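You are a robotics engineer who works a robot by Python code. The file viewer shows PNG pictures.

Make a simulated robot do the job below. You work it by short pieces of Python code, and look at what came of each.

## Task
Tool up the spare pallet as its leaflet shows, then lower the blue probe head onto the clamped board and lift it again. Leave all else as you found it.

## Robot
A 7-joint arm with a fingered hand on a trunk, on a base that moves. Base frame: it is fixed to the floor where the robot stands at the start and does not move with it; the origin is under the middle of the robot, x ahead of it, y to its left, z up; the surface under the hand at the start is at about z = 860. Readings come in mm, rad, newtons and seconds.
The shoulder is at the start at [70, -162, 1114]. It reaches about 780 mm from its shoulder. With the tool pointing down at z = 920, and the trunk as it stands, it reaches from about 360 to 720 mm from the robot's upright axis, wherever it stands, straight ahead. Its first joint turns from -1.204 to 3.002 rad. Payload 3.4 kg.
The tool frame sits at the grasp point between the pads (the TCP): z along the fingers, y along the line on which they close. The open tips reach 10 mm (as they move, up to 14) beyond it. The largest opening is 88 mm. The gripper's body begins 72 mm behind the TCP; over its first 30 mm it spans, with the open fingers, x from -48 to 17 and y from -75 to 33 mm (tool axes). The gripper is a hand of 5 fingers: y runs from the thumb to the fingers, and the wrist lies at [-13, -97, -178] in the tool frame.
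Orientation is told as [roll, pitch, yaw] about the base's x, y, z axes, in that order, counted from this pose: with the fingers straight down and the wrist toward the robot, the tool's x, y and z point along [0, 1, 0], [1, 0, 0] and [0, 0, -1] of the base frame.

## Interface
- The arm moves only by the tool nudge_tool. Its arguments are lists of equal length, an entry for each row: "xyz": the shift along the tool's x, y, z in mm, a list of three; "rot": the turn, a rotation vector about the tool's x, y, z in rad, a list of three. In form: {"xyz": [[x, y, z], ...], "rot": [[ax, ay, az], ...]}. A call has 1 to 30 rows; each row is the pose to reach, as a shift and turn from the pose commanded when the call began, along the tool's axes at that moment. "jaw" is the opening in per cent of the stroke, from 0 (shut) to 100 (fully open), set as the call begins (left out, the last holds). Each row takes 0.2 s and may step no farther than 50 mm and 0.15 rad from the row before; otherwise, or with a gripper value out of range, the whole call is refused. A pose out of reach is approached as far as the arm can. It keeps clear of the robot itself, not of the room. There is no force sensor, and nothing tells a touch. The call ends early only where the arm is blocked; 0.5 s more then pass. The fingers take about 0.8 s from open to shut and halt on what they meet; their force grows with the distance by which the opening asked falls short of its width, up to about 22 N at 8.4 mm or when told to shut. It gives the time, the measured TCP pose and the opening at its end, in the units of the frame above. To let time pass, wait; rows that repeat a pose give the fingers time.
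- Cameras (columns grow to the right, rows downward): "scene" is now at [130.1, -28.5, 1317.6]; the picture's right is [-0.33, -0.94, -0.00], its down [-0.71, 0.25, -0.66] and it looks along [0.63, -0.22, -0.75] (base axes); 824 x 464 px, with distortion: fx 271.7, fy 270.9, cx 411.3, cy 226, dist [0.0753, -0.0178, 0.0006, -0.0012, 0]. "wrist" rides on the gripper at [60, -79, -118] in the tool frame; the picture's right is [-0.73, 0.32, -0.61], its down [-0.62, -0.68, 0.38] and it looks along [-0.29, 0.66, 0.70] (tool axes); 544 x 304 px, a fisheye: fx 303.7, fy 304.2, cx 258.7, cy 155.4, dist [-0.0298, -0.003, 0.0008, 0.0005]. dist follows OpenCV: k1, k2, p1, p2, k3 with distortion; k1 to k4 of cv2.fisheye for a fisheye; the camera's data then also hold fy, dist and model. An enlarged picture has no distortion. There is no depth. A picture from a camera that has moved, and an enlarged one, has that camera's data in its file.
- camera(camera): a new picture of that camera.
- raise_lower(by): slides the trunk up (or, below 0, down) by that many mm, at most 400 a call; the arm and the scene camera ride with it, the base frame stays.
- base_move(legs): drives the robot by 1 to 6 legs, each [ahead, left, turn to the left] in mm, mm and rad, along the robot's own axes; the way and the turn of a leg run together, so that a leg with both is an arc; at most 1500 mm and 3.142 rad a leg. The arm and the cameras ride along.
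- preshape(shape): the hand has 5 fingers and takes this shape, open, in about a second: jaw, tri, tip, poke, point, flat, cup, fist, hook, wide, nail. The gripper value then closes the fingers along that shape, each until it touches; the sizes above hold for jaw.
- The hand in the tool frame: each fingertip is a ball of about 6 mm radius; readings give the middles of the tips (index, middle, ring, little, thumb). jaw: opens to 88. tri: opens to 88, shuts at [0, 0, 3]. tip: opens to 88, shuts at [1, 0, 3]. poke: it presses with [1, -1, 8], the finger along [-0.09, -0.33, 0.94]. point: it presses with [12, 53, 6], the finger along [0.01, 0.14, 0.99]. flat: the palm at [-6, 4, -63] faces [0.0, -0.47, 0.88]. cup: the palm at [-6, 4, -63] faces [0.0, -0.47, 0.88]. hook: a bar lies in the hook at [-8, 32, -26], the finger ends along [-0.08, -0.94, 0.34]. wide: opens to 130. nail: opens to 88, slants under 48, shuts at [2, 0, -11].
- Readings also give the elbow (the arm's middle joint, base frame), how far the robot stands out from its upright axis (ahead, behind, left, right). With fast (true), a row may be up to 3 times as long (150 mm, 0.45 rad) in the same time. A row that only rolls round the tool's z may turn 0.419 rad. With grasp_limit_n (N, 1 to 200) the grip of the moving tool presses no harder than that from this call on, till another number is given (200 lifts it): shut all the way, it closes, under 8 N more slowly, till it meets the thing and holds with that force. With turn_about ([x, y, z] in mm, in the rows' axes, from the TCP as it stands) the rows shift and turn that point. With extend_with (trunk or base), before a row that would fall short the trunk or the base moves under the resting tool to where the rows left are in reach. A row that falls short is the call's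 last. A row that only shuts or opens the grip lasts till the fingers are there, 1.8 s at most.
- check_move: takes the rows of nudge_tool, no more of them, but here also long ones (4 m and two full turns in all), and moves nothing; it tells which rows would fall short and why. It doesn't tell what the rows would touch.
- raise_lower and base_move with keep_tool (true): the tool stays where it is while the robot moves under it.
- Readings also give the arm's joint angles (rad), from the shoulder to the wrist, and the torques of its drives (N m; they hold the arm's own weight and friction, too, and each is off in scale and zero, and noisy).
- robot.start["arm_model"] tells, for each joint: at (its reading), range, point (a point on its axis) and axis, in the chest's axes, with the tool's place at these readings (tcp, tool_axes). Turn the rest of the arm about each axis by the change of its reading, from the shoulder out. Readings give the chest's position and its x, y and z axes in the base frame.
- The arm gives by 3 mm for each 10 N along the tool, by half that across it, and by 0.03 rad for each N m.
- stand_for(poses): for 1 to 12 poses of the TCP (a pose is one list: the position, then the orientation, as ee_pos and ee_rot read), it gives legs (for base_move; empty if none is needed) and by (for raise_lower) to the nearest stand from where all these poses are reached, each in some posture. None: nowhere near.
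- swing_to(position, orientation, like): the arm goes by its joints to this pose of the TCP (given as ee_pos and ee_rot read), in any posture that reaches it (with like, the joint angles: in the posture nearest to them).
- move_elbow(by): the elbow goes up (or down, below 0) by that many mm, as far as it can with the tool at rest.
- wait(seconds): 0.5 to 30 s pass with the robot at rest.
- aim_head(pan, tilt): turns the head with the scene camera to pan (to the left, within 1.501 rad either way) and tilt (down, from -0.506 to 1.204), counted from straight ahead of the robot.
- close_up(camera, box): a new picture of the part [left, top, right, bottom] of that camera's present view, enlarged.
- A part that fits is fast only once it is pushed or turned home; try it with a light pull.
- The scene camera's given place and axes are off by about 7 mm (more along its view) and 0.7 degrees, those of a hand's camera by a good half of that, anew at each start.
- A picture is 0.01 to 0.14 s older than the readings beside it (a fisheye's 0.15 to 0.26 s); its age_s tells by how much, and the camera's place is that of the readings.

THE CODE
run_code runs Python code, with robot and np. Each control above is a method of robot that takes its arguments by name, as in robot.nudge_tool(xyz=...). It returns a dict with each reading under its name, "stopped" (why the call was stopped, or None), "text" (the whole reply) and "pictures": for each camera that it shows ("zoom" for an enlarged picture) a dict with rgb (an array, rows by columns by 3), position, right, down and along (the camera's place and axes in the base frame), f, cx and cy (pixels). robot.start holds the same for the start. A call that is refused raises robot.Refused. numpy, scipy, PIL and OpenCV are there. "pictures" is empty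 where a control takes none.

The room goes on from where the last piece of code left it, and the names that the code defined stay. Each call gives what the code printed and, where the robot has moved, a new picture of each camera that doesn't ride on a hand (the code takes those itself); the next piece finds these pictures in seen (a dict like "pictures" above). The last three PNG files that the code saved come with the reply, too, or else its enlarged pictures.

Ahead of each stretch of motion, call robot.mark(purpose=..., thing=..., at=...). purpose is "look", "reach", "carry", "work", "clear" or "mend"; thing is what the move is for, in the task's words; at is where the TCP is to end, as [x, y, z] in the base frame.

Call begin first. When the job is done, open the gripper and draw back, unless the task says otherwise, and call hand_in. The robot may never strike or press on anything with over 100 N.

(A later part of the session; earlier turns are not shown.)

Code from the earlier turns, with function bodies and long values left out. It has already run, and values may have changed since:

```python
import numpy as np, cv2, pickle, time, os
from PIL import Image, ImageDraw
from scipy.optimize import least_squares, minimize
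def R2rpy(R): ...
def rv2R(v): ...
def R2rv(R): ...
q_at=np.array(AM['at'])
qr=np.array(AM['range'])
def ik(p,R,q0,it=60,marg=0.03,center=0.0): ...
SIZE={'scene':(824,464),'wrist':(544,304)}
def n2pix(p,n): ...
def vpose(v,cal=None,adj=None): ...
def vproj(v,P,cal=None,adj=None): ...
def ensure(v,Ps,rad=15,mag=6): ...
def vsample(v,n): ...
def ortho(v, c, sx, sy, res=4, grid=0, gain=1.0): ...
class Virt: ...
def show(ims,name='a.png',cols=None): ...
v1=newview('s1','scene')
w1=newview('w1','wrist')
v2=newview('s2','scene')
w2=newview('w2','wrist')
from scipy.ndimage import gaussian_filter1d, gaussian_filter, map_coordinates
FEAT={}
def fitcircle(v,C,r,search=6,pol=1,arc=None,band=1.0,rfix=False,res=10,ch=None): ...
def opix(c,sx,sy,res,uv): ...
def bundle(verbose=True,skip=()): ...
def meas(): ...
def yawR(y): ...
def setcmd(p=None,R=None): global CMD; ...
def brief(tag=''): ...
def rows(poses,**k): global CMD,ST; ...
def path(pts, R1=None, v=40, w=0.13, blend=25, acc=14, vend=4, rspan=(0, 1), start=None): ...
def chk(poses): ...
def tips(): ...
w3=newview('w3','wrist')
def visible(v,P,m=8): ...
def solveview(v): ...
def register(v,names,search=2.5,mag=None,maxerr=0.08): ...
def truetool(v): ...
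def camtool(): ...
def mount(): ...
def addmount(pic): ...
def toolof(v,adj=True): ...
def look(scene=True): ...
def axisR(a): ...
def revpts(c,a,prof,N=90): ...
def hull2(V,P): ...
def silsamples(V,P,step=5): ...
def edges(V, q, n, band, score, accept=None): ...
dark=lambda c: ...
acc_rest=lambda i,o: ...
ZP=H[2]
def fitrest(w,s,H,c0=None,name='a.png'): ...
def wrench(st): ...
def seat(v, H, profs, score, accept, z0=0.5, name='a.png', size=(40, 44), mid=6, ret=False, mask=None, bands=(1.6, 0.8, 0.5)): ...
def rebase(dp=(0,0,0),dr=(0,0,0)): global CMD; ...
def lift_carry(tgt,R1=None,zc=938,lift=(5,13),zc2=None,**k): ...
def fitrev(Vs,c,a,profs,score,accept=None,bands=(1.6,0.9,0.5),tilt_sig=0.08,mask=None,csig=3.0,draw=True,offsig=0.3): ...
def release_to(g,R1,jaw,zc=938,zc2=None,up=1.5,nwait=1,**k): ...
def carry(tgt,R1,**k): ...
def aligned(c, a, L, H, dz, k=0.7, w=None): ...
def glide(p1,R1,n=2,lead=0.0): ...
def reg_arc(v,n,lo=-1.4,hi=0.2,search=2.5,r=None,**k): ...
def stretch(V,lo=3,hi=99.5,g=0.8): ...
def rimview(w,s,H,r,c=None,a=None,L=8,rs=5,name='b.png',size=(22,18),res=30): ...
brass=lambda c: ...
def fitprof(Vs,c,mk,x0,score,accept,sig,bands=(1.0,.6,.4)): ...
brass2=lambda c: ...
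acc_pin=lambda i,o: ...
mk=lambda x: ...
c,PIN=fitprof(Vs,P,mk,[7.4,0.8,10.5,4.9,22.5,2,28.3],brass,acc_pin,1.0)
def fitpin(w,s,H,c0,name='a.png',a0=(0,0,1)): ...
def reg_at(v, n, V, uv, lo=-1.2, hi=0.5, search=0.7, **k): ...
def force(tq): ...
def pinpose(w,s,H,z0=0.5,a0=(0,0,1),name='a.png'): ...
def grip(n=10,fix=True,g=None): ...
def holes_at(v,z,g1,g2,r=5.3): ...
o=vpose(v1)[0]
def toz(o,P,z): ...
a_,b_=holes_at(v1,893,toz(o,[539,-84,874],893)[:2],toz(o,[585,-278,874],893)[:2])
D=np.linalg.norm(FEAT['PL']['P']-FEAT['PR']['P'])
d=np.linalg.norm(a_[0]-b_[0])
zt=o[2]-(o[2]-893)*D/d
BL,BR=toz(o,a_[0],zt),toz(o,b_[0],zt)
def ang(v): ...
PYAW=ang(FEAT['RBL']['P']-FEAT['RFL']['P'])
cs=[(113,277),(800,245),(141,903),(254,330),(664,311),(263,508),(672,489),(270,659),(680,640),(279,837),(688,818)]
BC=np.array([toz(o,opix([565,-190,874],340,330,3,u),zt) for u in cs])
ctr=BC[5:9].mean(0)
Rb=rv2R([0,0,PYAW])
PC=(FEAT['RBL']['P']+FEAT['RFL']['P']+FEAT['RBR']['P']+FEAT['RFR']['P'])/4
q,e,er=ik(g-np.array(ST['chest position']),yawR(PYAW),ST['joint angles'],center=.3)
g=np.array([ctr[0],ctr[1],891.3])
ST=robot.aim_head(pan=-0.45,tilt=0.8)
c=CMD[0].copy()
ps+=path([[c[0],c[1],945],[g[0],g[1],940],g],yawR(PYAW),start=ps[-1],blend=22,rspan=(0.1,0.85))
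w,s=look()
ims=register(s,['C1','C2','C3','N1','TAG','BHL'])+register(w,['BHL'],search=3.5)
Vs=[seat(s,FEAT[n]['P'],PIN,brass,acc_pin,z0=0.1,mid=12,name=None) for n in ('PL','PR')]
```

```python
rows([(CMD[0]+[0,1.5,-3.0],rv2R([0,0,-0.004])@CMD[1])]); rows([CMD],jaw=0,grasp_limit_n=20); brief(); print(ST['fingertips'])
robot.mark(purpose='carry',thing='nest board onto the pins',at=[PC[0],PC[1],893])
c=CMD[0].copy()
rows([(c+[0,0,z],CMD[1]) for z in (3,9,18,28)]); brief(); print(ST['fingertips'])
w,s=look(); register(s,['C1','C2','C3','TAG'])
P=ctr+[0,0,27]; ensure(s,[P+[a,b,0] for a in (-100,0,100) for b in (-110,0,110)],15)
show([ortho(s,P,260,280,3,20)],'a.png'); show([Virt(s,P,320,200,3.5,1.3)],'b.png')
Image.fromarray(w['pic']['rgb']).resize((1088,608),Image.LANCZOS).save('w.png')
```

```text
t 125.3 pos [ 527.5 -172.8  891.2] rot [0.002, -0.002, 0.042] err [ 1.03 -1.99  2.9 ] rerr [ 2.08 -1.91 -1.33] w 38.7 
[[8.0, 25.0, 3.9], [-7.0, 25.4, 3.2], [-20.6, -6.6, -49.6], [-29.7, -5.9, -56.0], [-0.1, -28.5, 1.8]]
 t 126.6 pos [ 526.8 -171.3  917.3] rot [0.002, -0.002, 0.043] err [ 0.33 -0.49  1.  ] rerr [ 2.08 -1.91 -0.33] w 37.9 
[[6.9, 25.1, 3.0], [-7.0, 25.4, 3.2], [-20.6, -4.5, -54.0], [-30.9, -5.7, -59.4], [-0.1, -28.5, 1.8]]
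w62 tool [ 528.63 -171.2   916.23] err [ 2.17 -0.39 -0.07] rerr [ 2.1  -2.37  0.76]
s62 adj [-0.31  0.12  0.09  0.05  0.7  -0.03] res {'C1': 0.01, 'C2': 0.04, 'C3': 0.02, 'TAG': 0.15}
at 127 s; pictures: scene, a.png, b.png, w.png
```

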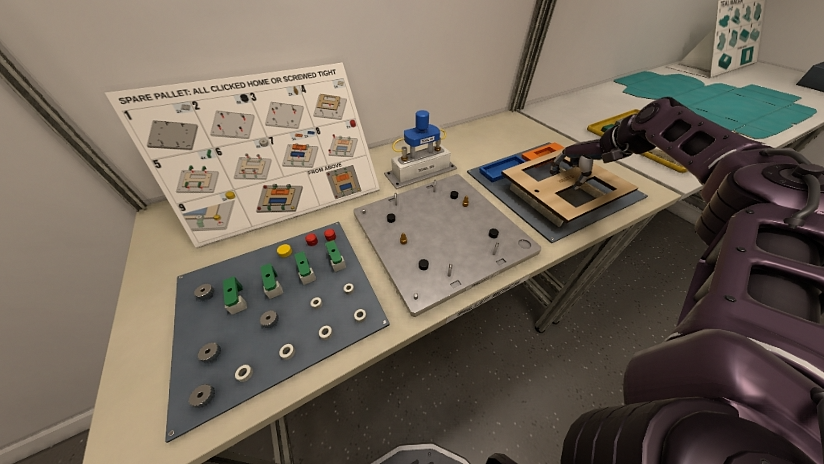

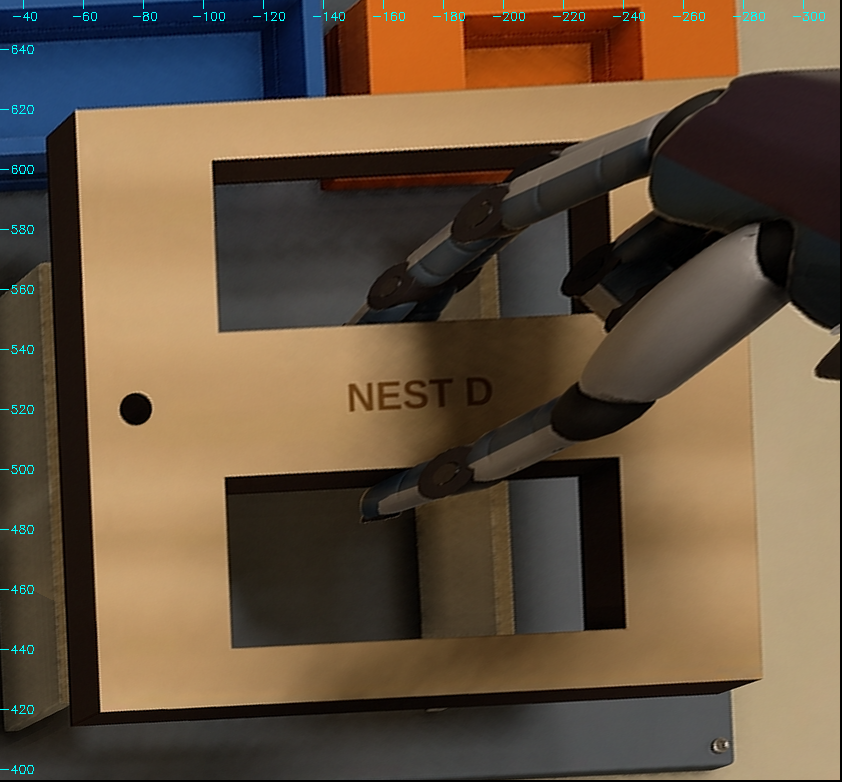

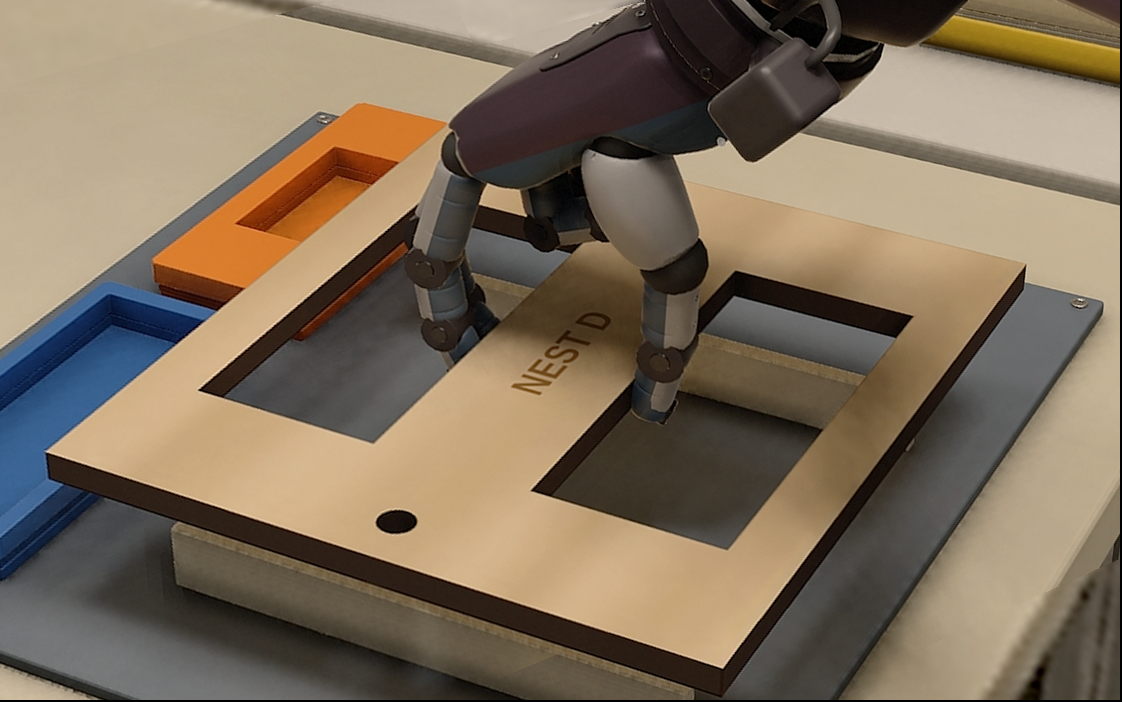

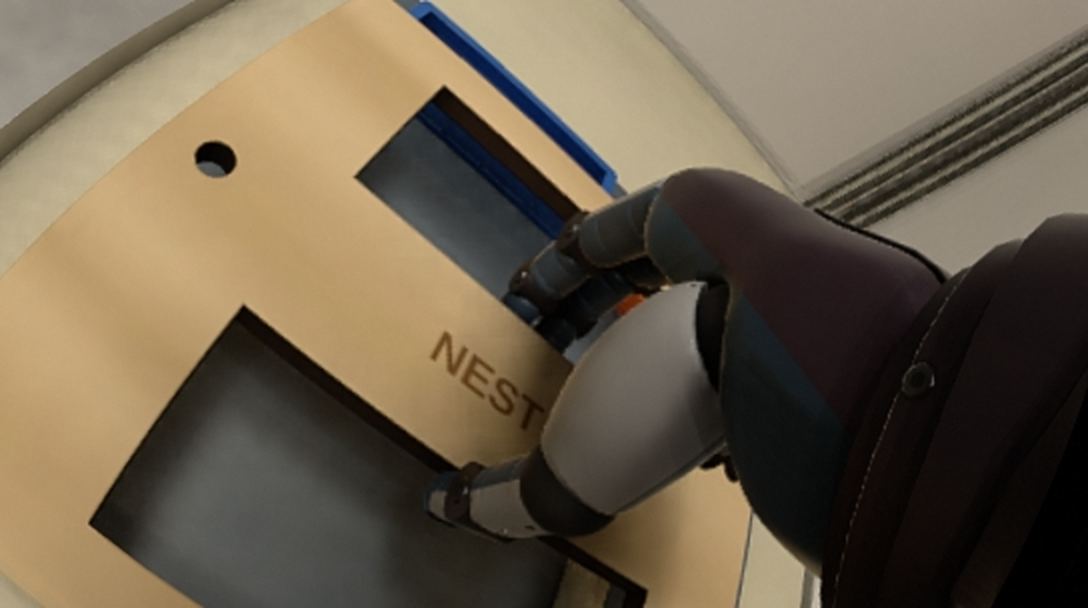

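```python
lib10=r'''
def polysegs(P,inside=True):
    # closed polygon in a z plane -> segments with a point to the outer side
    P=np.array(P,float); c=P.mean(0); out=[]
    for i in range(len(P)):
        a,b=P[i],P[(i+1)%len(P)]; d=(b-a)/np.linalg.norm(b-a); n=(a+b)/2-c; n-=d*(n@d); n/=np.linalg.norm(n)
        out.append((a,b,n if inside else -n))
    return out
def rect(x0,x1,y0,y1,z): return [[x0,y0,z],[x1,y0,z],[x1,y1,z],[x0,y1,z]]
def fitbody(vs,p,R,segs,score,accept=None,bands=(5,2,.8,.5),step=3,psig=10,rsig=0.1,offsig=0.5,minst=0,quiet=False):
    # segs: list (or one list per view) of (a,b,outward) in the body's frame
    if not isinstance(segs[0],list): segs=[segs]*len(vs)
    p=np.array(p,float); p0=p.copy(); R_0=R.copy(); off=np.zeros((len(vs),3)); rsig=np.ones(3)*rsig; psig=np.ones(3)*psig
    osig=np.array([[offsig if v['cam']=='wrist' else 0.03]*3 for v in vs])
    S=[]
    for sg in segs:
        X=[];D=[];N=[]
        for a,b,n in sg:
            a,b=np.array(a,float),np.array(b,float); L=np.linalg.norm(b-a); k=max(2,int(L/step)); m=min(0.12,1.5/L)
            for t in np.linspace(m,1-m,k): X.append(a+(b-a)*t); D.append((b-a)/L); N.append(n)
        S.append((np.array(X),np.array(D),np.array(N,float)))
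    for b in bands:
        Es=[]
        for i,v in enumerate(vs):
            X,D,N=S[i]; W=p+off[i]+X@R.T; q=vproj(v,W); d=vproj(v,W+D@R.T*.5)-q; d/=np.linalg.norm(d,axis=1,keepdims=True)
            n=np.c_[d[:,1],-d[:,0]]; n*=np.sign(((vproj(v,W+N@R.T*.5)-q)*n).sum(1))[:,None]
            o,Rc=vpose(v); zc=((W-o)@Rc)[:,2]; uv=n2pix(v['pic'],q); Wd,Hd=SIZE[v['cam']]
            ins=(uv[:,0]>4)&(uv[:,0]<Wd-4)&(uv[:,1]>4)&(uv[:,1]<Hd-4)&(zc>20)&(np.abs(q).max(1)<1.8)
            dt=0.08; t=np.arange(-b-.8,b+.81,dt)
            prof=np.mean([vsample(v,q[:,None]+n[:,None]*(t[None,:,None]/zc[:,None,None])+d[:,None]*(u/zc[:,None,None])).astype(float) for u in(-.4,0,.4)],0)
            prof=gaussian_filter1d(prof,1.5 if b<1.5 else 3,axis=1); e=-np.gradient(score(prof),axis=1); m=10
            k=e[:,m:-m].argmax(1)+m; j=np.arange(len(k)); st=e[j,k]; ok=ins&(k>m)&(k<len(t)-m-1)&(st>minst)
            if accept is not None: ok&=accept(prof[j,k-8],prof[j,k+8])
            E=q+n*(t[k]/zc)[:,None]; Es.append((X[ok],E[ok],n[ok],zc[ok]))
        def f(x):
            Rn=rv2R(x[3:6]*.01)@R; o=[]
            for i,v in enumerate(vs):
                X,E,n,zc=Es[i]
                if not len(X): continue
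                r=((vproj(v,p+x[:3]+off[i]+x[6+3*i:9+3*i]+X@Rn.T)-E)*n).sum(1)*zc; k=max(.12,b*.2)
                o.append(np.sign(r)*k*np.sqrt(np.log1p((r/k)**2))/0.25)
            return np.r_[np.concatenate(o),(p+x[:3]-p0)/psig,R2rv(Rn@R_0.T)/rsig,((off+x[6:].reshape(-1,3))/osig).ravel()]
        s_=least_squares(lambda u:f(u-1),np.ones(6+3*len(vs)),diff_step=1e-3,max_nfev=30); x=s_.x-1
        p=p+x[:3]; R=rv2R(x[3:6]*.01)@R; off=off+x[6:].reshape(-1,3)
    sd=np.sqrt(np.diag(np.linalg.inv(s_.jac.T@s_.jac)))[:6]*[1,1,1,10,10,10]
    nE=sum(len(e[0]) for e in Es)
    if not quiet: print('body',p,'rot mrad',R2rv(R)*1e3,'sd',sd,'n',[len(e[0]) for e in Es],'med %.2f'%(np.median(np.abs(s_.fun[:nE]))*.25),'off',off[[v['cam']=='wrist' for v in vs]].ravel())
    global LASTE; LASTE=(Es,off)
    return p,R
def drawbody(V,p,R,segs,col=(0,255,0),step=3):
    for a,b,n in segs:
        a,b=np.array(a,float),np.array(b,float); V.dots(p+np.linspace(a,b,max(2,int(np.linalg.norm(b-a)/step)))@R.T,col)
    return V
'''
exec(lib10)
BOARD=polysegs(rect(-100,100,-110,110,0))+polysegs(rect(24.1,81.1,-65.5,65.5,0),False)+polysegs(rect(-81.1,-24.1,-65.5,65.5,0),False)
wood=lambda c:c[...,0]-c[...,2]*1.0
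acc_wood=lambda i,o:(wood(i)>38)&(wood(i)-wood(o)>14)&(i[...,2]>40)
pb,Rbd=fitbody([s],ctr+[0,0,24],Rb,BOARD,wood,acc_wood,bands=(6,3,1,.5))
pt,Rt=toolof(w); pt=(pt+meas()[0])/2
print(pb-pt)
tgt=PC+[0,0,918.5-ZP]-(pb-pt); Q=Rb@Rbd.T
c=CMD[0].copy(); ps=path([[c[0],c[1]+15,942],[tgt[0],tgt[1],940],tgt],Q@CMD[1],v=34,acc=10); print(R2rv(Q),len(ps))
rows(ps); brief(); print(ST['fingertips'])
w,s=look(); register(s,['C1','C2','C3','TAG'])
P=PC+[0,0,918.5-ZP]; ensure(s,[P+[a,b,0] for a in (-100,0,100) for b in (-110,0,110)],15)
pb,Rbd=fitbody([s],P,Rb,BOARD,wood,acc_wood,bands=(6,3,1,.5)); print(pb-PC,R2rv(Rbd@Rb.T)*1e3)
show([drawbody(Virt(s,P,330,250,3.5,1.3),pb,Rbd,BOARD)],'b.png')
```

```text
body [ 524.36 -170.64  920.67] rot mrad [-2.81 -5.32 48.3 ] sd [0.13 0.23 0.16 0.42 0.56 0.5 ] n [395] med 0.05 off []
[-3.35  0.61  3.91]
[ 0.    0.01 -0.  ] 14
 t 129.9 pos [553.5 154.7 915.4] rot [0.004, 0.005, 0.04] err [-1.1   0.51  0.74] rerr [ 1.1  -0.21 -2.38] w 37.7 
[[6.9, 25.1, 3.0], [-7.0, 25.4, 3.2], [-20.6, -4.5, -54.0], [-30.9, -5.7, -59.4], [-0.1, -28.5, 1.8]]
w63 tool [552.52 154.35 915.  ] err [-2.08  0.15  0.34] rerr [-0.79  0.24 -1.04]
s63 adj [-0.33  0.12  0.09  0.1   0.7  -0.04] res {'C1': 0.02, 'C2': 0.03, 'C3': 0.04, 'TAG': 0.14}
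body [550.91 155.26 918.01] rot mrad [-4.42  1.65 43.39] sd [0.13 0.09 0.15 0.69 0.61 0.47] n [386] med 0.05 off []
[-0.34  0.45 43.46] [-4.45  1.54 -3.94]
at 130 s; pictures: scene, b.png
```

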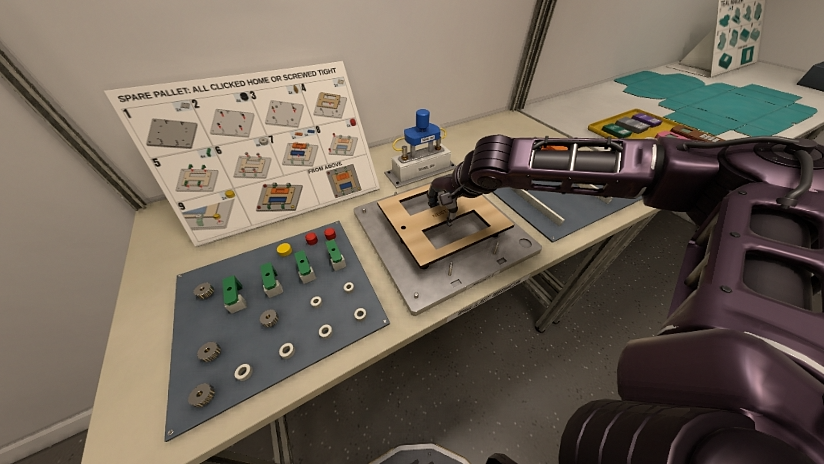

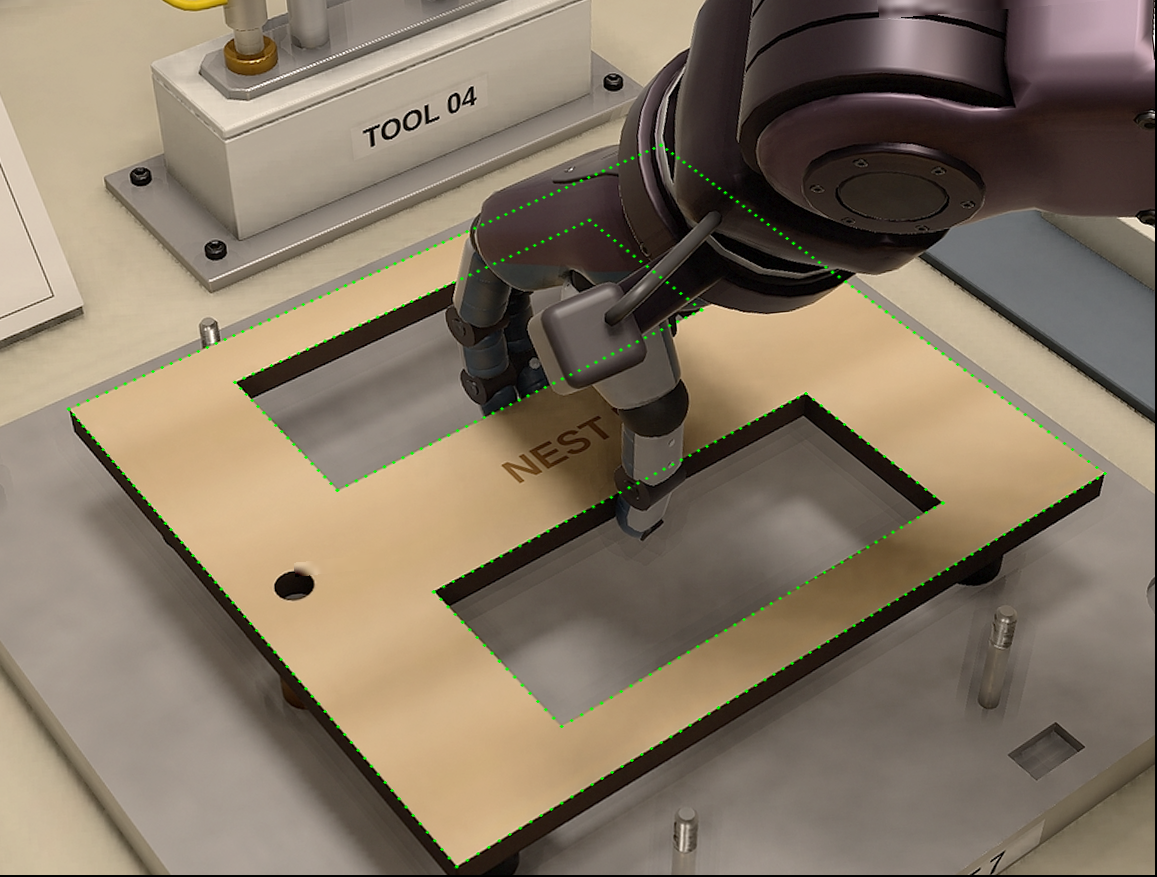

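```python
robot.mark(purpose='carry',thing='nest board down over the pins onto the rests',at=[PC[0],PC[1],892])
c=CMD[0]+[0.3,-0.4,0]; R1=rv2R([0.003,-0.001,0.003])@CMD[1]; tq1=np.array(ST['joint torques'])
rows([(c-[0,0,z],R1) for z in (3,7,10,13,16.5,20,23,25.5)]); brief(); print('F',force(tq1),ST['fingertips'])
w,s=look(); register(s,['C1','C2','C3','TAG'])
P=PC+[0,0,21]; ensure(s,[P+[a,b,0] for a in (-100,0,100) for b in (-110,0,110)],15)
pb,Rbd=fitbody([s],P,Rb,BOARD,wood,acc_wood,bands=(6,3,1,.5)); print(pb-PC,R2rv(Rbd@Rb.T)*1e3)
show([drawbody(Virt(s,P,330,250,3.5,1.3),pb,Rbd,BOARD)],'b.png')
```

```text
t 131.9 pos [554.8 155.6 892.6] rot [0.006, 0.004, 0.045] err [-0.1   1.81  3.44] rerr [ 0.15 -0.12 -0.39] w 37.0 
F [-2.34 -0.32 -2.72] [[8.0, 25.6, 3.1], [-7.0, 25.4, 3.2], [-21.0, -3.2, -54.6], [-30.9, -5.7, -59.4], [-0.1, -28.5, 1.8]]
w64 tool [553.92 154.73 890.98] err [-0.98  0.94  1.82] rerr [-0.39 -2.12 -0.66]
s64 adj [-0.31  0.13  0.07  0.16  0.72 -0.01] res {'C1': 0.01, 'C2': 0.03, 'C3': 0.01, 'TAG': 0.12}
body [551.17 155.   895.99] rot mrad [ 0.29  0.77 49.68] sd [0.13 0.09 0.15 0.7  0.61 0.44] n [381] med 0.05 off []
[-0.08  0.19 21.44] [0.27 0.78 2.34]
at 132 s; pictures: scene, b.png
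```

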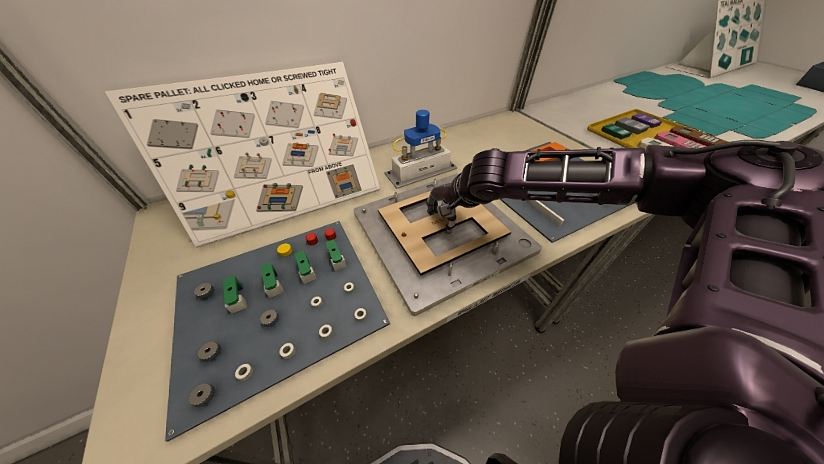

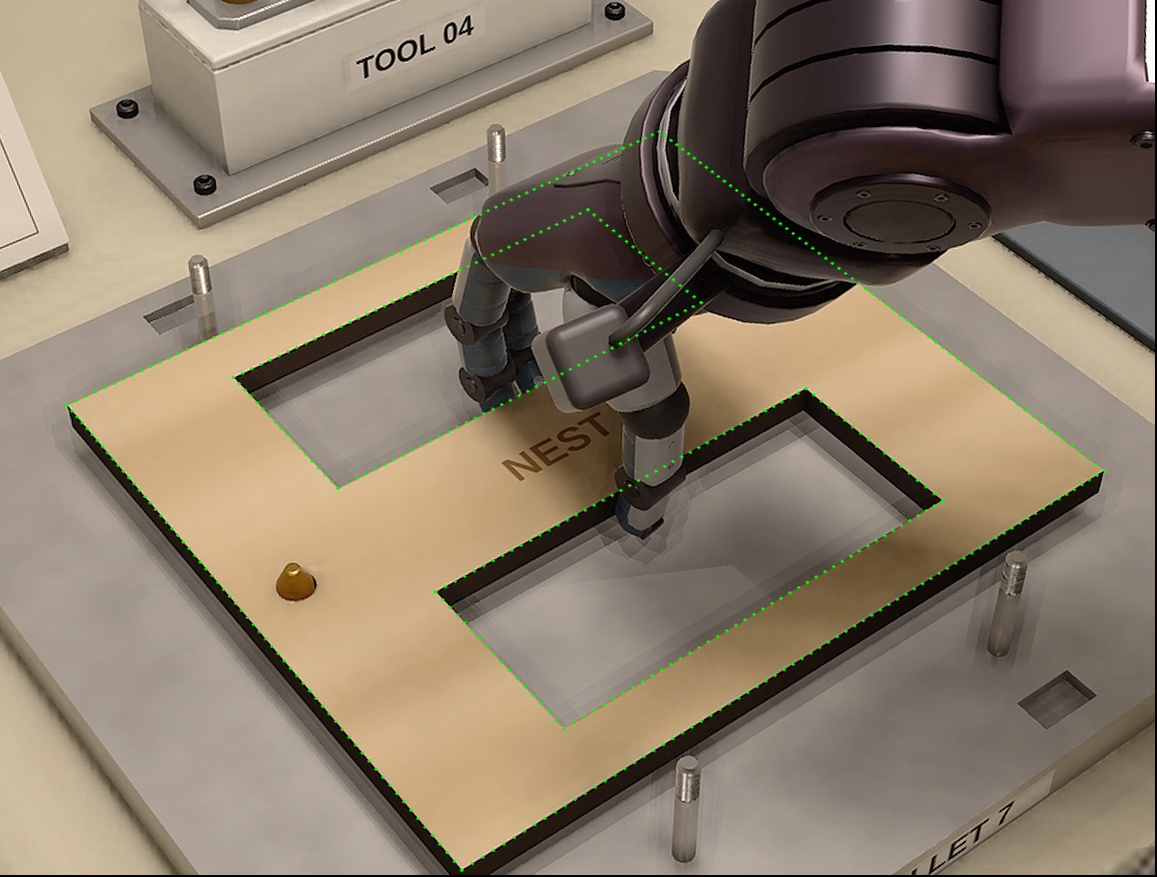

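```python
PB=pb.copy(); RB=Rbd.copy()
C=FEAT['C2']['P']
show([ortho(w2,C,80,50,9,10),ortho(v2,C,80,50,9,10),ortho(v1,C,80,50,9,10)],'a.png')
def lad(V,P,zs):
    for z in zs:
        q=V.pix([[P[0],P[1],z]])[0]; cv2.circle(V.im,(int(round(q[0])),int(round(q[1]))),1,(255,255,0),-1); cv2.putText(V.im,'%g'%z,(int(q[0])+4,int(q[1])+4),0,0.35,(0,255,255),1)
    return V
C4=FEAT['C4']['P']
show([Virt(w3,C4-[0,0,14],80,60,8,1.4),Virt(v1,C-[0,0,14],80,60,8,1.4)],'b.png')
show([ortho(v,P,40,40,9,10,1.3) for P in ([411,203,ZP],[689,216,ZP]) for v in (w1,v1,v2)],'c.png',3)
print(C)
```

```text
[567.32 451.18 897.12]
at 132 s; pictures: a.png, b.png, c.png
```

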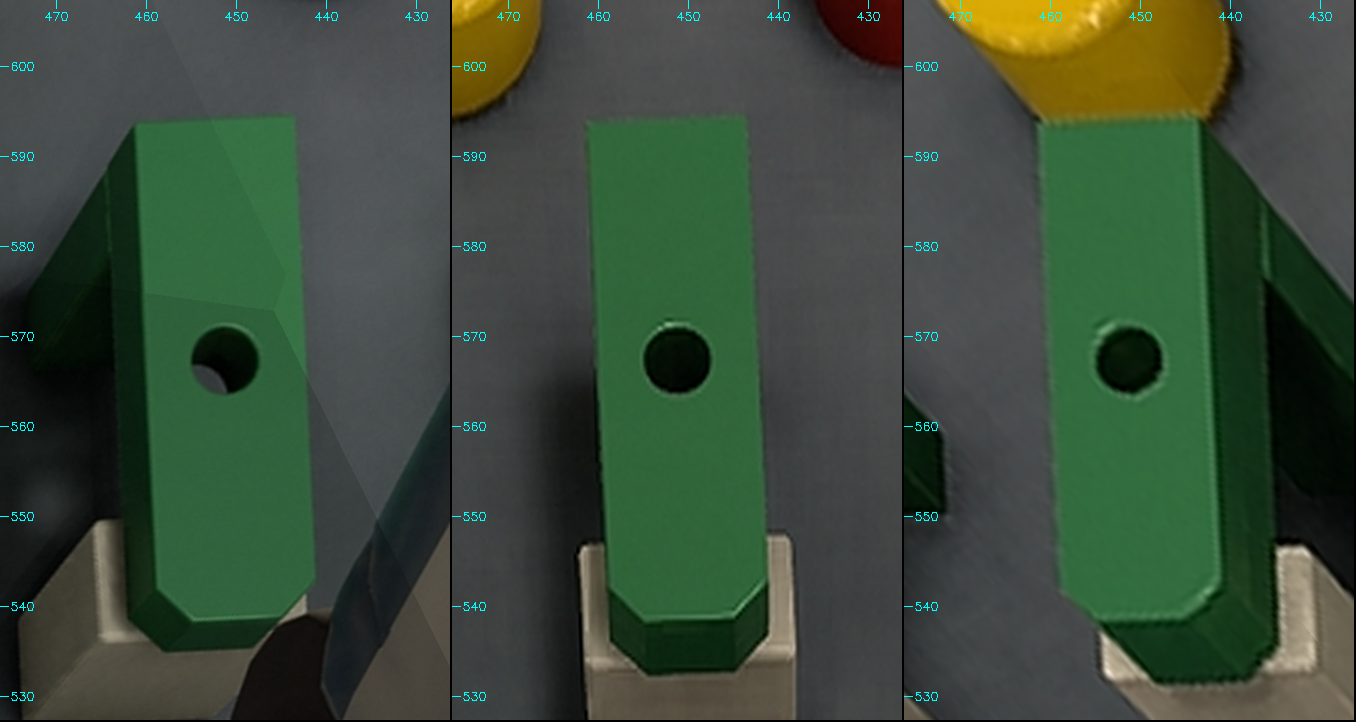

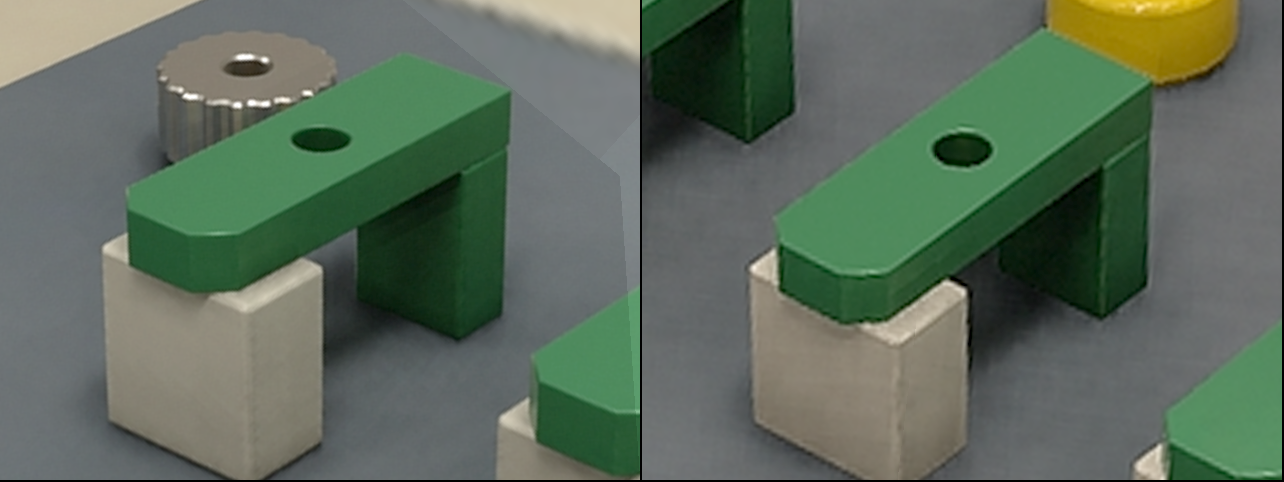

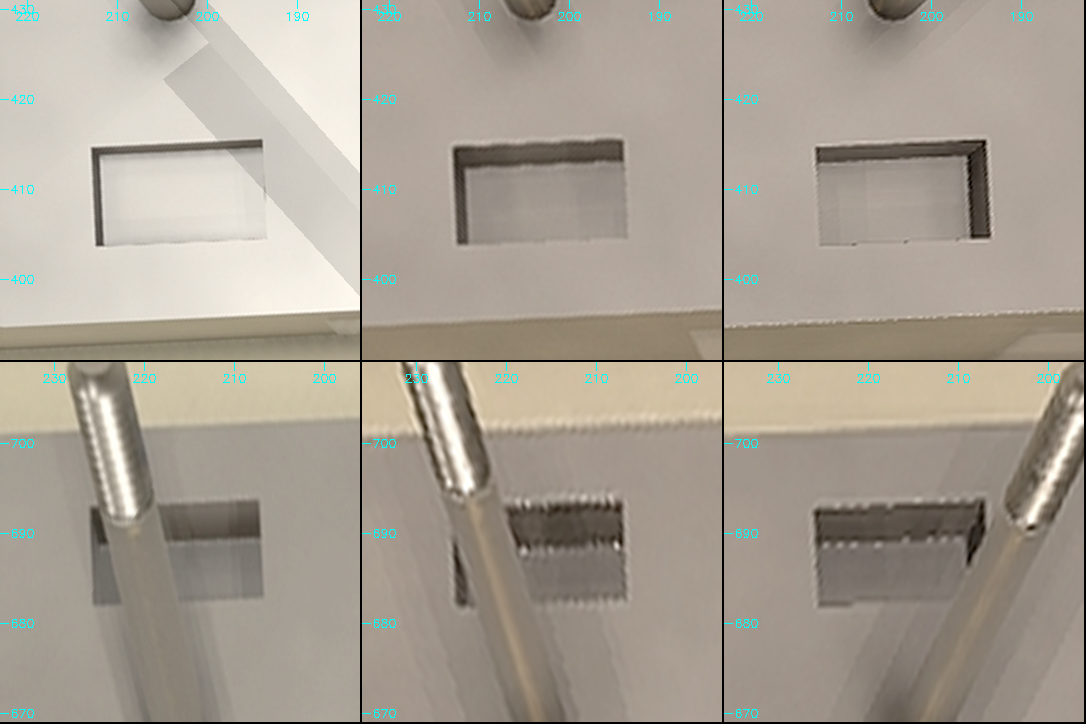

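```python
def pal(x,y,z=0): return PC+Rb@np.array([x,y,z],float)
# pallet frame places from the pockets: pocket middles
for nm,P in (('FL',[409.6,203.2,ZP]),('BL',[687.7,216.4,ZP])): print(nm,Rb.T@(np.array(P)-PC))
STUD={'FL':pal(-117,55,37),'FR':pal(-117,-55,37),'BL':pal(117,55,37),'BR':pal(117,-55,37)}; print(STUD)
rng=np.random.default_rng(0)
def margin(q): return np.minimum(q-qr[:,0],qr[:,1]-q).min()
def reach(pw,yaw,chest,hd=0.0,tries=6):
    Rz=rv2R([0,0,-hd]); p=Rz@(np.array(pw)-chest); R=Rz@yawR(yaw); best=None
    for k in range(tries):
        q0=q_at if k==0 else np.clip(np.array([1.5,0.8,-1.6,1.5,0,0,0])+rng.normal(size=7)*[.5,.5,.6,.4,1.6,.8,1.6],qr[:,0]+.1,qr[:,1]-.1)
        q,e,er=ik(p,R,q0,it=40,center=0.3)
        if e<1 and er<0.01:
            m=margin(q)
            if best is None or m>best[0]: best=(m,q)
    return best
T={'C1+':(FEAT['C1']['P'],1.62),'C2+':(FEAT['C2']['P'],1.62),'C3+':(FEAT['C3']['P'],1.62),'C4+':(FEAT['C4']['P'],1.62),'C1-':(FEAT['C1']['P'],-1.52),'C2-':(FEAT['C2']['P'],-1.52),
   'BL+':(STUD['BL'],1.62),'BR+':(STUD['BR'],1.62),'BL-':(STUD['BL'],-1.52),'BR-':(STUD['BR'],-1.52),'FL-':(STUD['FL'],-1.52),'FR-':(STUD['FR'],-1.52),'FL+':(STUD['FL'],1.62),'FR+':(STUD['FR'],1.62)}
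t0=time.time()
for ch in ([61,435,1114],[61,435,1220],[61,435,1300],[61,435,1360],[100,330,1220],[100,330,1320],[61,550,1250],[0,500,1250]):
    o={}
    for k,(P,y) in T.items():
        b=reach(P,y,np.array(ch,float)); o[k]='%.2f'%b[0] if b else '  - '
    print(ch,' '.join('%s %s'%kv for kv in o.items()))
print(time.time()-t0)
```

```text
FL [-139.2    55.04   -0.06]
BL [139.22  55.07  -0.06]
{'FL': array([431.77, 204.21, 911.55]), 'FR': array([436.98,  94.33, 911.55]), 'BL': array([665.51, 215.28, 911.55]), 'BR': array([670.72, 105.41, 911.55])}
[61, 435, 1114] C1+ 0.53 C2+ 0.61 C3+ 0.51 C4+ 0.49 C1- 0.03 C2-   -  BL+   -  BR+   -  BL- 0.03 BR- 0.11 FL-   -  FR-   -  FL+ 0.41 FR+ 0.04
[61, 435, 1220] C1+ 0.61 C2+ 0.65 C3+ 0.60 C4+ 0.51 C1- 0.03 C2-   -  BL+   -  BR+   -  BL- 0.03 BR- 0.16 FL-   -  FR-   -  FL+ 0.50 FR+ 0.28
[61, 435, 1300] C1+ 0.66 C2+ 0.70 C3+ 0.57 C4+ 0.42 C1- 0.03 C2-   -  BL+   -  BR+   -  BL- 0.08 BR- 0.17 FL-   -  FR- 0.03 FL+ 0.63 FR+ 0.40
[61, 435, 1360] C1+ 0.63 C2+ 0.63 C3+ 0.48 C4+ 0.24 C1- 0.03 C2-   -  BL+   -  BR+   -  BL-   -  BR-   -  FL- 0.05 FR- 0.09 FL+ 0.67 FR+ 0.44
[100, 330, 1220] C1+ 0.57 C2+ 0.59 C3+ 0.44 C4+ 0.23 C1-   -  C2-   -  BL+ 0.36 BR+ 0.12 BL- 0.03 BR- 0.04 FL- 0.08 FR-   -  FL+ 0.32 FR+ 0.51
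[100, 330, 1320] C1+ 0.66 C2+ 0.51 C3+ 0.34 C4+ 0.06 C1-   -  C2-   -  BL+ 0.32 BR+   -  BL- 0.03 BR- 0.07 FL- 0.03 FR-   -  FL+ 0.56 FR+ 0.70
[61, 550, 1250] C1+ 0.47 C2+ 0.57 C3+ 0.67 C4+ 0.64 C1- 0.04 C2- 0.03 BL+   -  BR+   -  BL- 0.17 BR-   -  FL-   -  FR- 0.14 FL+ 0.33 FR+ 0.03
[0, 500, 1250] C1+ 0.35 C2+ 0.43 C3+ 0.48 C4+ 0.46 C1- 0.03 C2-   -  BL+   -  BR+   -  BL-   -  BR-   -  FL- 0.03 FR- 0.03 FL+ 0.35 FR+ 0.07
11.411698341369629
at 132 s; pictures: none, as the robot has not moved
```

```python
def follow(q,poses,chest,hd=0.0):
    Rz=rv2R([0,0,-hd]); m=9
    for p,R in poses:
        q2,e,er=ik(Rz@(p-chest),Rz@R,q,it=25,center=0.25,marg=0.02)
        if e>1 or er>0.01 or np.abs(q2-q).max()>0.9: return None,None
        q=q2; m=min(m,margin(q))
    return m,q
def seg(P0,y0,P1,y1,n=16): return [(P0+(P1-P0)*u+[0,0,45*min(1,4*u,4*(1-u))],yawR(y0+(y1-y0)*u)) for u in np.linspace(0,1,n)]
def trip(P0,y0,P1,y1,ch,hd=0.0):
    Rz=rv2R([0,0,-hd]); q,e,er=ik(Rz@(P0-ch),Rz@yawR(y0),[1.8,.9,-2,1.8,1.5,-.7,0],center=.3)
    if e>1 or er>.01: return ' x  '
    m,q=follow(q,seg(P0,y0,P1,y1),ch,hd); return ' -  ' if m is None else '%.2f'%m
t0=time.time(); C3,C4,C1,C2=[FEAT[n]['P'] for n in ('C3','C4','C1','C2')]
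print('CW')
for x in (-40,20,80):
  for y in (560,640,720):
    print(x,y,[ (z,trip(C4,1.62,STUD['FL'],-1.52,np.array([x,y,z])),trip(C3,1.62,STUD['FR'],-1.52,np.array([x,y,z]))) for z in (1114,1200,1280)])
print('CCW')
for x in (60,110):
  for y in (230,280,330,380):
    print(x,y,[ (z,trip(C3,1.62,STUD['FL'],4.76,np.array([x,y,z])),trip(C2,1.62,STUD['FR'],4.76,np.array([x,y,z]))) for z in (1200,1280,1340)])
print('lengthwise')
for x,y in ((61,435),(100,380),(100,330)):
    print(x,y,[ (z,trip(C4,.05,STUD['FL'],3.19,np.array([x,y,z])),trip(C3,.05,STUD['FR'],3.19,np.array([x,y,z]))) for z in (1200,1280,1340)])
print(time.time()-t0)
```

```text
CW
-40 560 [(1114, ' -  ', '0.02'), (1200, '0.02', '0.02'), (1280, ' x  ', ' x  ')]
-40 640 [(1114, ' -  ', '0.02'), (1200, '0.02', '0.02'), (1280, ' x  ', ' x  ')]
-40 720 [(1114, '0.02', ' x  '), (1200, '0.02', ' x  '), (1280, ' x  ', ' x  ')]
20 560 [(1114, ' -  ', ' -  '), (1200, ' -  ', '0.02'), (1280, '0.02', '0.03')]
20 640 [(1114, ' -  ', ' -  '), (1200, '0.02', '0.03'), (1280, '0.02', '0.16')]
20 720 [(1114, ' -  ', '0.02'), (1200, '0.02', '0.14'), (1280, '0.09', '0.15')]
80 560 [(1114, ' -  ', ' -  '), (1200, ' -  ', ' -  '), (1280, ' -  ', '0.02')]
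80 640 [(1114, ' -  ', '0.10'), (1200, ' -  ', '0.06'), (1280, '0.02', '0.19')]
80 720 [(1114, '0.06', '0.08'), (1200, ' -  ', '0.25'), (1280, '0.11', '0.31')]
CCW
60 230 [(1200, ' x  ', ' -  '), (1280, ' x  ', ' x  '), (1340, ' x  ', ' x  ')]
60 280 [(1200, ' -  ', ' -  '), (1280, ' x  ', ' -  '), (1340, ' x  ', ' x  ')]
60 330 [(1200, ' -  ', ' -  '), (1280, '0.02', ' -  '), (1340, ' x  ', ' -  ')]
60 380 [(1200, ' -  ', ' -  '), (1280, ' -  ', ' -  '), (1340, ' -  ', ' -  ')]
110 230 [(1200, ' -  ', '0.02'), (1280, ' x  ', '0.02'), (1340, ' x  ', '0.02')]
110 280 [(1200, '0.02', '0.02'), (1280, '0.02', '0.02'), (1340, '0.02', '0.02')]
110 330 [(1200, '0.02', ' -  '), (1280, '0.02', ' -  '), (1340, '0.02', '0.02')]
110 380 [(1200, '0.02', ' -  '), (1280, '0.02', ' -  '), (1340, '0.02', ' -  ')]
lengthwise
61 435 [(1200, '0.02', ' -  '), (1280, '0.02', '0.02'), (1340, '0.02', '0.02')]
100 380 [(1200, '0.02', '0.02'), (1280, '0.06', '0.02'), (1340, '0.09', '0.03')]
100 330 [(1200, '0.04', '0.02'), (1280, '0.03', '0.02'), (1340, ' x  ', '0.06')]
16.890183448791504
at 132 s; pictures: none, as the robot has not moved
```

```python
for hd in (0,-0.35,0.35):
  for y in (700,760,820):
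    print(hd,y,[ (z,trip(C4,1.62,STUD['FL'],-1.52,np.array([60,y,z]),hd),trip(C3,1.62,STUD['FR'],-1.52,np.array([60,y,z]),hd)) for z in (1200,1260,1320)])
def P6(P,y): return [float(x) for x in P]+[0,0,float(y)]
r=robot.stand_for(poses=[P6(C4,1.62),P6(C3,1.62),P6(STUD['FL']-[0,0,8],-1.52),P6(STUD['FR']-[0,0,8],-1.52),P6(STUD['FL']+[0,0,25],-1.52)]); print(r['text'])
r=robot.stand_for(poses=[P6(C1,1.62),P6(C2,1.62),P6(STUD['BL']-[0,0,8],1.62),P6(STUD['BR']-[0,0,8],1.62),P6(STUD['BR']+[0,0,25],1.62)]); print(r['text'])
```

```text
0 700 [(1200, ' -  ', '0.17'), (1260, '0.03', '0.28'), (1320, '0.10', '0.30')]
0 760 [(1200, '0.06', '0.17'), (1260, '0.17', '0.20'), (1320, '0.24', '0.19')]
0 820 [(1200, '0.18', '0.06'), (1260, '0.20', ' -  '), (1320, '0.20', ' -  ')]
-0.35 700 [(1200, '0.02', '0.13'), (1260, '0.04', '0.14'), (1320, '0.07', ' x  ')]
-0.35 760 [(1200, '0.07', '0.02'), (1260, '0.12', '0.02'), (1320, ' x  ', ' x  ')]
-0.35 820 [(1200, '0.03', ' x  '), (1260, '0.02', ' x  '), (1320, ' x  ', ' x  ')]
0.35 700 [(1200, '0.27', '0.40'), (1260, '0.35', ' -  '), (1320, ' -  ', ' -  ')]
0.35 760 [(1200, '0.41', '0.30'), (1260, ' -  ', '0.18'), (1320, ' -  ', '0.31')]
0.35 820 [(1200, '0.31', '0.17'), (1260, ' -  ', ' -  '), (1320, '0.22', ' -  ')]
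legs: [[0.0, 0.0, 0.262]]
by: 0.0
legs: [[150.0, -75.0, 0.0]]
by: 0.0
at 132 s; pictures: scene
```

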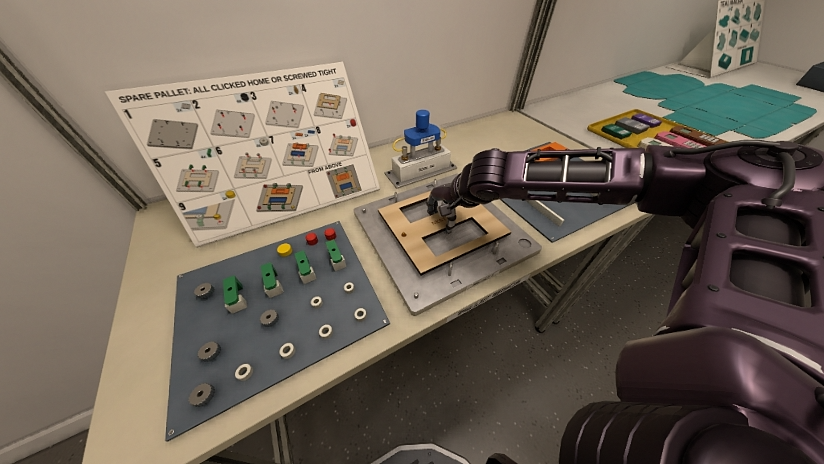

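```python
def trip(P0,y0,P1,y1,ch,hd=0.0):
    Rz=rv2R([0,0,-hd]); best=None
    for q0 in ([1.8,.9,-2,1.8,1.5,-.7,0],[1.2,1.2,-1.5,1.5,0,-.5,1.5],[1.2,1.2,-1.5,1.5,-1.5,.5,1.5]):
        q,e,er=ik(Rz@(P0-ch),Rz@yawR(y0),q0,center=.3)
        if e>1 or er>.01: continue
        m,q=follow(q,seg(P0,y0,P1,y1),ch,hd)
        if m is not None: best=max(best or 0,m)
    return '  - ' if best is None else '%.2f'%best
t0=time.time()
for hd in (0.3,0.55,0.8):
  for y in (300,370,435,520,600,680):
    print(hd,y,[ (z,trip(C4,1.62,STUD['FL'],-1.52,np.array([65,y,z]),hd),trip(C3,1.62,STUD['FR'],-1.52,np.array([65,y,z]),hd),trip(C2,1.62,STUD['BL'],1.62,np.array([65,y,z]),hd),trip(C1,1.62,STUD['BR'],1.62,np.array([65,y,z]),hd)) for z in (1114,1200)])
print(time.time()-t0)
```

```text
0.3 300 [(1114, '  - ', '  - ', '0.24', '0.05'), (1200, '  - ', '  - ', '0.32', '0.13')]
0.3 370 [(1114, '  - ', '  - ', '0.13', '  - '), (1200, '  - ', '  - ', '0.22', '  - ')]
0.3 435 [(1114, '  - ', '  - ', '0.02', '  - '), (1200, '  - ', '  - ', '0.10', '  - ')]
0.3 520 [(1114, '  - ', '0.02', '  - ', '  - '), (1200, '  - ', '0.06', '  - ', '  - ')]
0.3 600 [(1114, '  - ', '0.21', '  - ', '  - '), (1200, '0.03', '0.24', '  - ', '  - ')]
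0.3 680 [(1114, '0.17', '0.26', '  - ', '  - '), (1200, '0.20', '0.42', '  - ', '  - ')]
0.55 300 [(1114, '  - ', '  - ', '0.19', '0.02'), (1200, '  - ', '  - ', '0.28', '0.16')]
0.55 370 [(1114, '  - ', '  - ', '0.10', '  - '), (1200, '  - ', '  - ', '0.25', '0.02')]
0.55 435 [(1114, '  - ', '  - ', '0.02', '  - '), (1200, '  - ', '  - ', '0.12', '  - ')]
0.55 520 [(1114, '  - ', '  - ', '  - ', '  - '), (1200, '  - ', '0.04', '  - ', '  - ')]
0.55 600 [(1114, '  - ', '0.08', '  - ', '  - '), (1200, '  - ', '0.25', '  - ', '  - ')]
0.55 680 [(1114, '0.07', '0.07', '  - ', '  - '), (1200, '0.21', '0.26', '  - ', '  - ')]
0.8 300 [(1114, '  - ', '  - ', '0.25', '0.18'), (1200, '  - ', '  - ', '0.42', '0.26')]
0.8 370 [(1114, '  - ', '  - ', '0.30', '  - '), (1200, '  - ', '  - ', '0.38', '0.02')]
0.8 435 [(1114, '  - ', '  - ', '0.13', '  - '), (1200, '  - ', '  - ', '0.21', '  - ')]
0.8 520 [(1114, '  - ', '  - ', '  - ', '  - '), (1200, '  - ', '0.08', '  - ', '  - ')]
0.8 600 [(1114, '  - ', '  - ', '  - ', '  - '), (1200, '0.04', '0.15', '  - ', '  - ')]
0.8 680 [(1114, '  - ', '0.02', '  - ', '  - '), (1200, '0.13', '0.33', '  - ', '  - ')]
50.65909695625305
at 132 s; pictures: none, as the robot has not moved
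```

```python
c=CMD[0].copy()
robot.mark(purpose='clear',thing='nest board',at=[c[0],c[1],945])
ps=[(c+[0,0,1.5],CMD[1])]*2; ps+=path([[c[0],c[1],945]],start=ps[-1],v=25)
rows(ps,jaw=66); brief()
w,s=look(); register(s,['C1','C2','C3','C4','TAG'])
P=PC+[0,0,21.4]; ensure(s,[P+[a,b,0] for a in (-100,0,100) for b in (-110,0,110)],15)
PB,RB=fitbody([s],P,Rb,BOARD,wood,acc_wood,bands=(3,1,.5)); print(PB-PC,R2rv(RB@Rb.T)*1e3)
ensure(s,list(STUD.values()),12)
Vs=[]
for k,P in STUD.items():
    for v in (s,v1,w1):
        V=Virt(v,P-[0,0,3],14,16,16,1.2); V.circ(P,2.0,N=12); V.circ(P-[0,0,1.5],3,(255,0,0),N=12); Vs.append(V)
show(Vs,'a.png',6)
```

```text
t 133.8 pos [554.8 154.4 946.9] rot [0.006, 0.006, 0.045] err [-0.1   0.61  1.9 ] rerr [ 0.06  1.87 -0.39] w 60.7 
w65 tool [554.56 153.68 945.28] err [-0.34 -0.11  0.28] rerr [ 1.48  0.19 -0.29]
s65 adj [-0.36  0.07  0.15  0.2   0.64 -0.03] res {'C1': 0.03, 'C2': 0.0, 'C3': 0.01, 'C4': 0.05, 'TAG': 0.1}
body [551.08 154.99 896.08] rot mrad [ 0.49  0.75 49.47] sd [0.13 0.08 0.15 0.55 0.56 0.38] n [454] med 0.05 off []
[-0.16  0.18 21.53] [0.47 0.76 2.14]
at 134 s; pictures: scene, a.png
```

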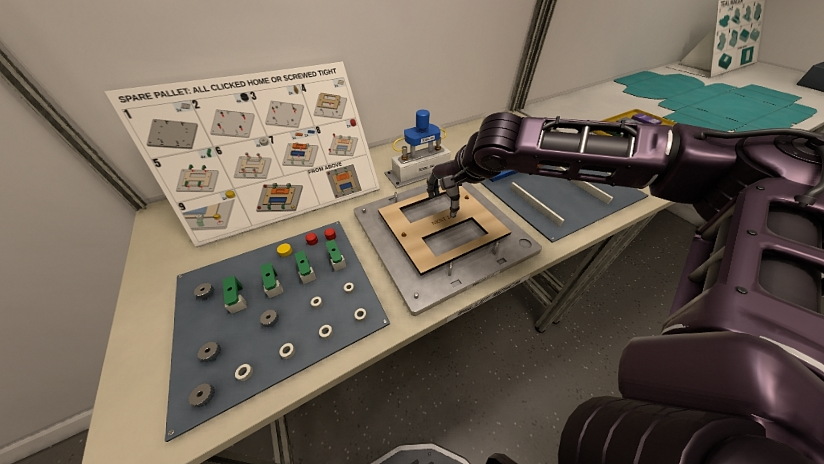

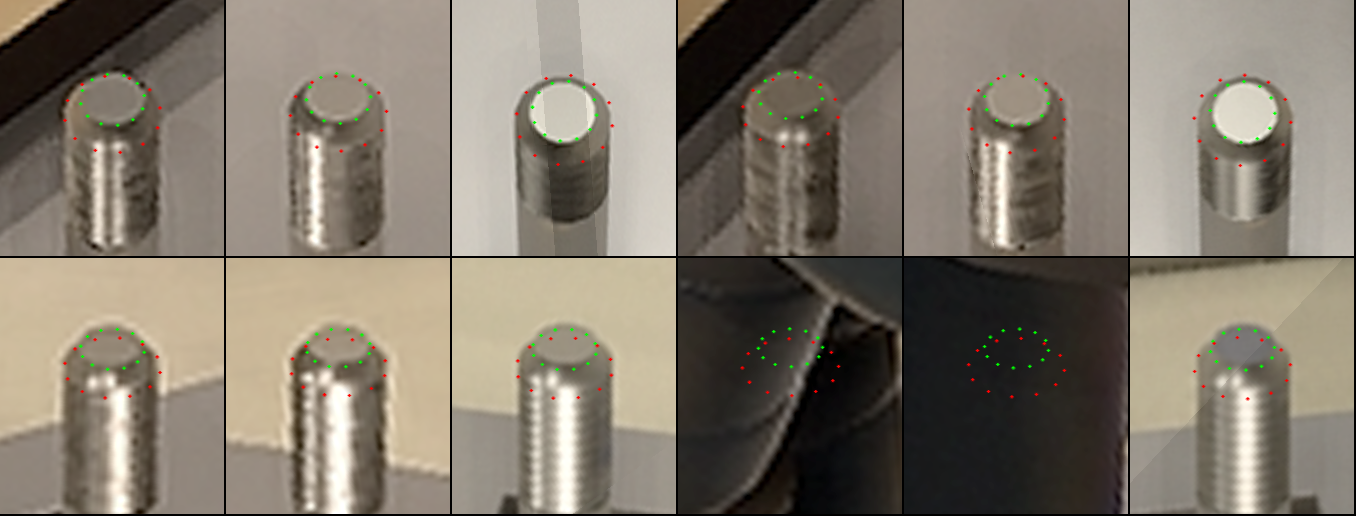

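```python
def resync():
    global CMD
    setcmd(); w=look(False); p,R=toolof(w); m=meas(); CMD=((p+m[0])/2,rv2R(R2rv(R@m[1].T)/2)@m[1]); print('CMD',CMD[0],R2rpy(CMD[1]))
robot.mark(purpose='reach',thing='first green clamp',at=[566,571,896])
ST=robot.raise_lower(by=86)
ST=robot.base_move(legs=[[38,296,0.3]]); print(ST['text'])
ST=robot.aim_head(pan=-0.95,tilt=0.82)
resync()
```

```text
t: 137.9
ee_pos: [610.9, 613.1, 1032.1]
ee_rot: [0.006, 0.006, 0.345]
width: 60.7
shape: tri
fingertips: [[8.0, 35.1, 3.6], [-6.5, 35.5, 2.3], [-21.2, -5.6, -46.1], [-29.9, -6.5, -52.0], [-0.4, -35.6, 3.3]]
joint angles: [1.972, 1.255, -2.011, 2.007, 1.199, -0.99, 0.834]
joint torques: [8.17, -3.78, 4.67, -0.28, -0.29, 0.25, -0.25]
elbow: [362.9, 362.4, 1236.8]
trunk travel left (down, up): [-686.0, 254.0]
robot x, y, heading: [52.3, 736.2, 0.294]
stands out: [556.0, 261.0, 261.0, 519.0]
chest position: [55.7, 734.9, 1200.3]
chest axes: [[0.9564, 0.292, -0.0005], [-0.292, 0.9564, 0.0016], [0.001, -0.0014, 1.0]]
head pan, tilt: [-0.452, 0.801]
w66 tool [ 610.24  611.85 1031.14] err [ 0.04 -0.65 -0.96] rerr [ 1.9  -0.69  0.63]
CMD [ 610.22  612.17 1031.62] [0.01 0.01 0.35]
at 139 s; pictures: scene
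```

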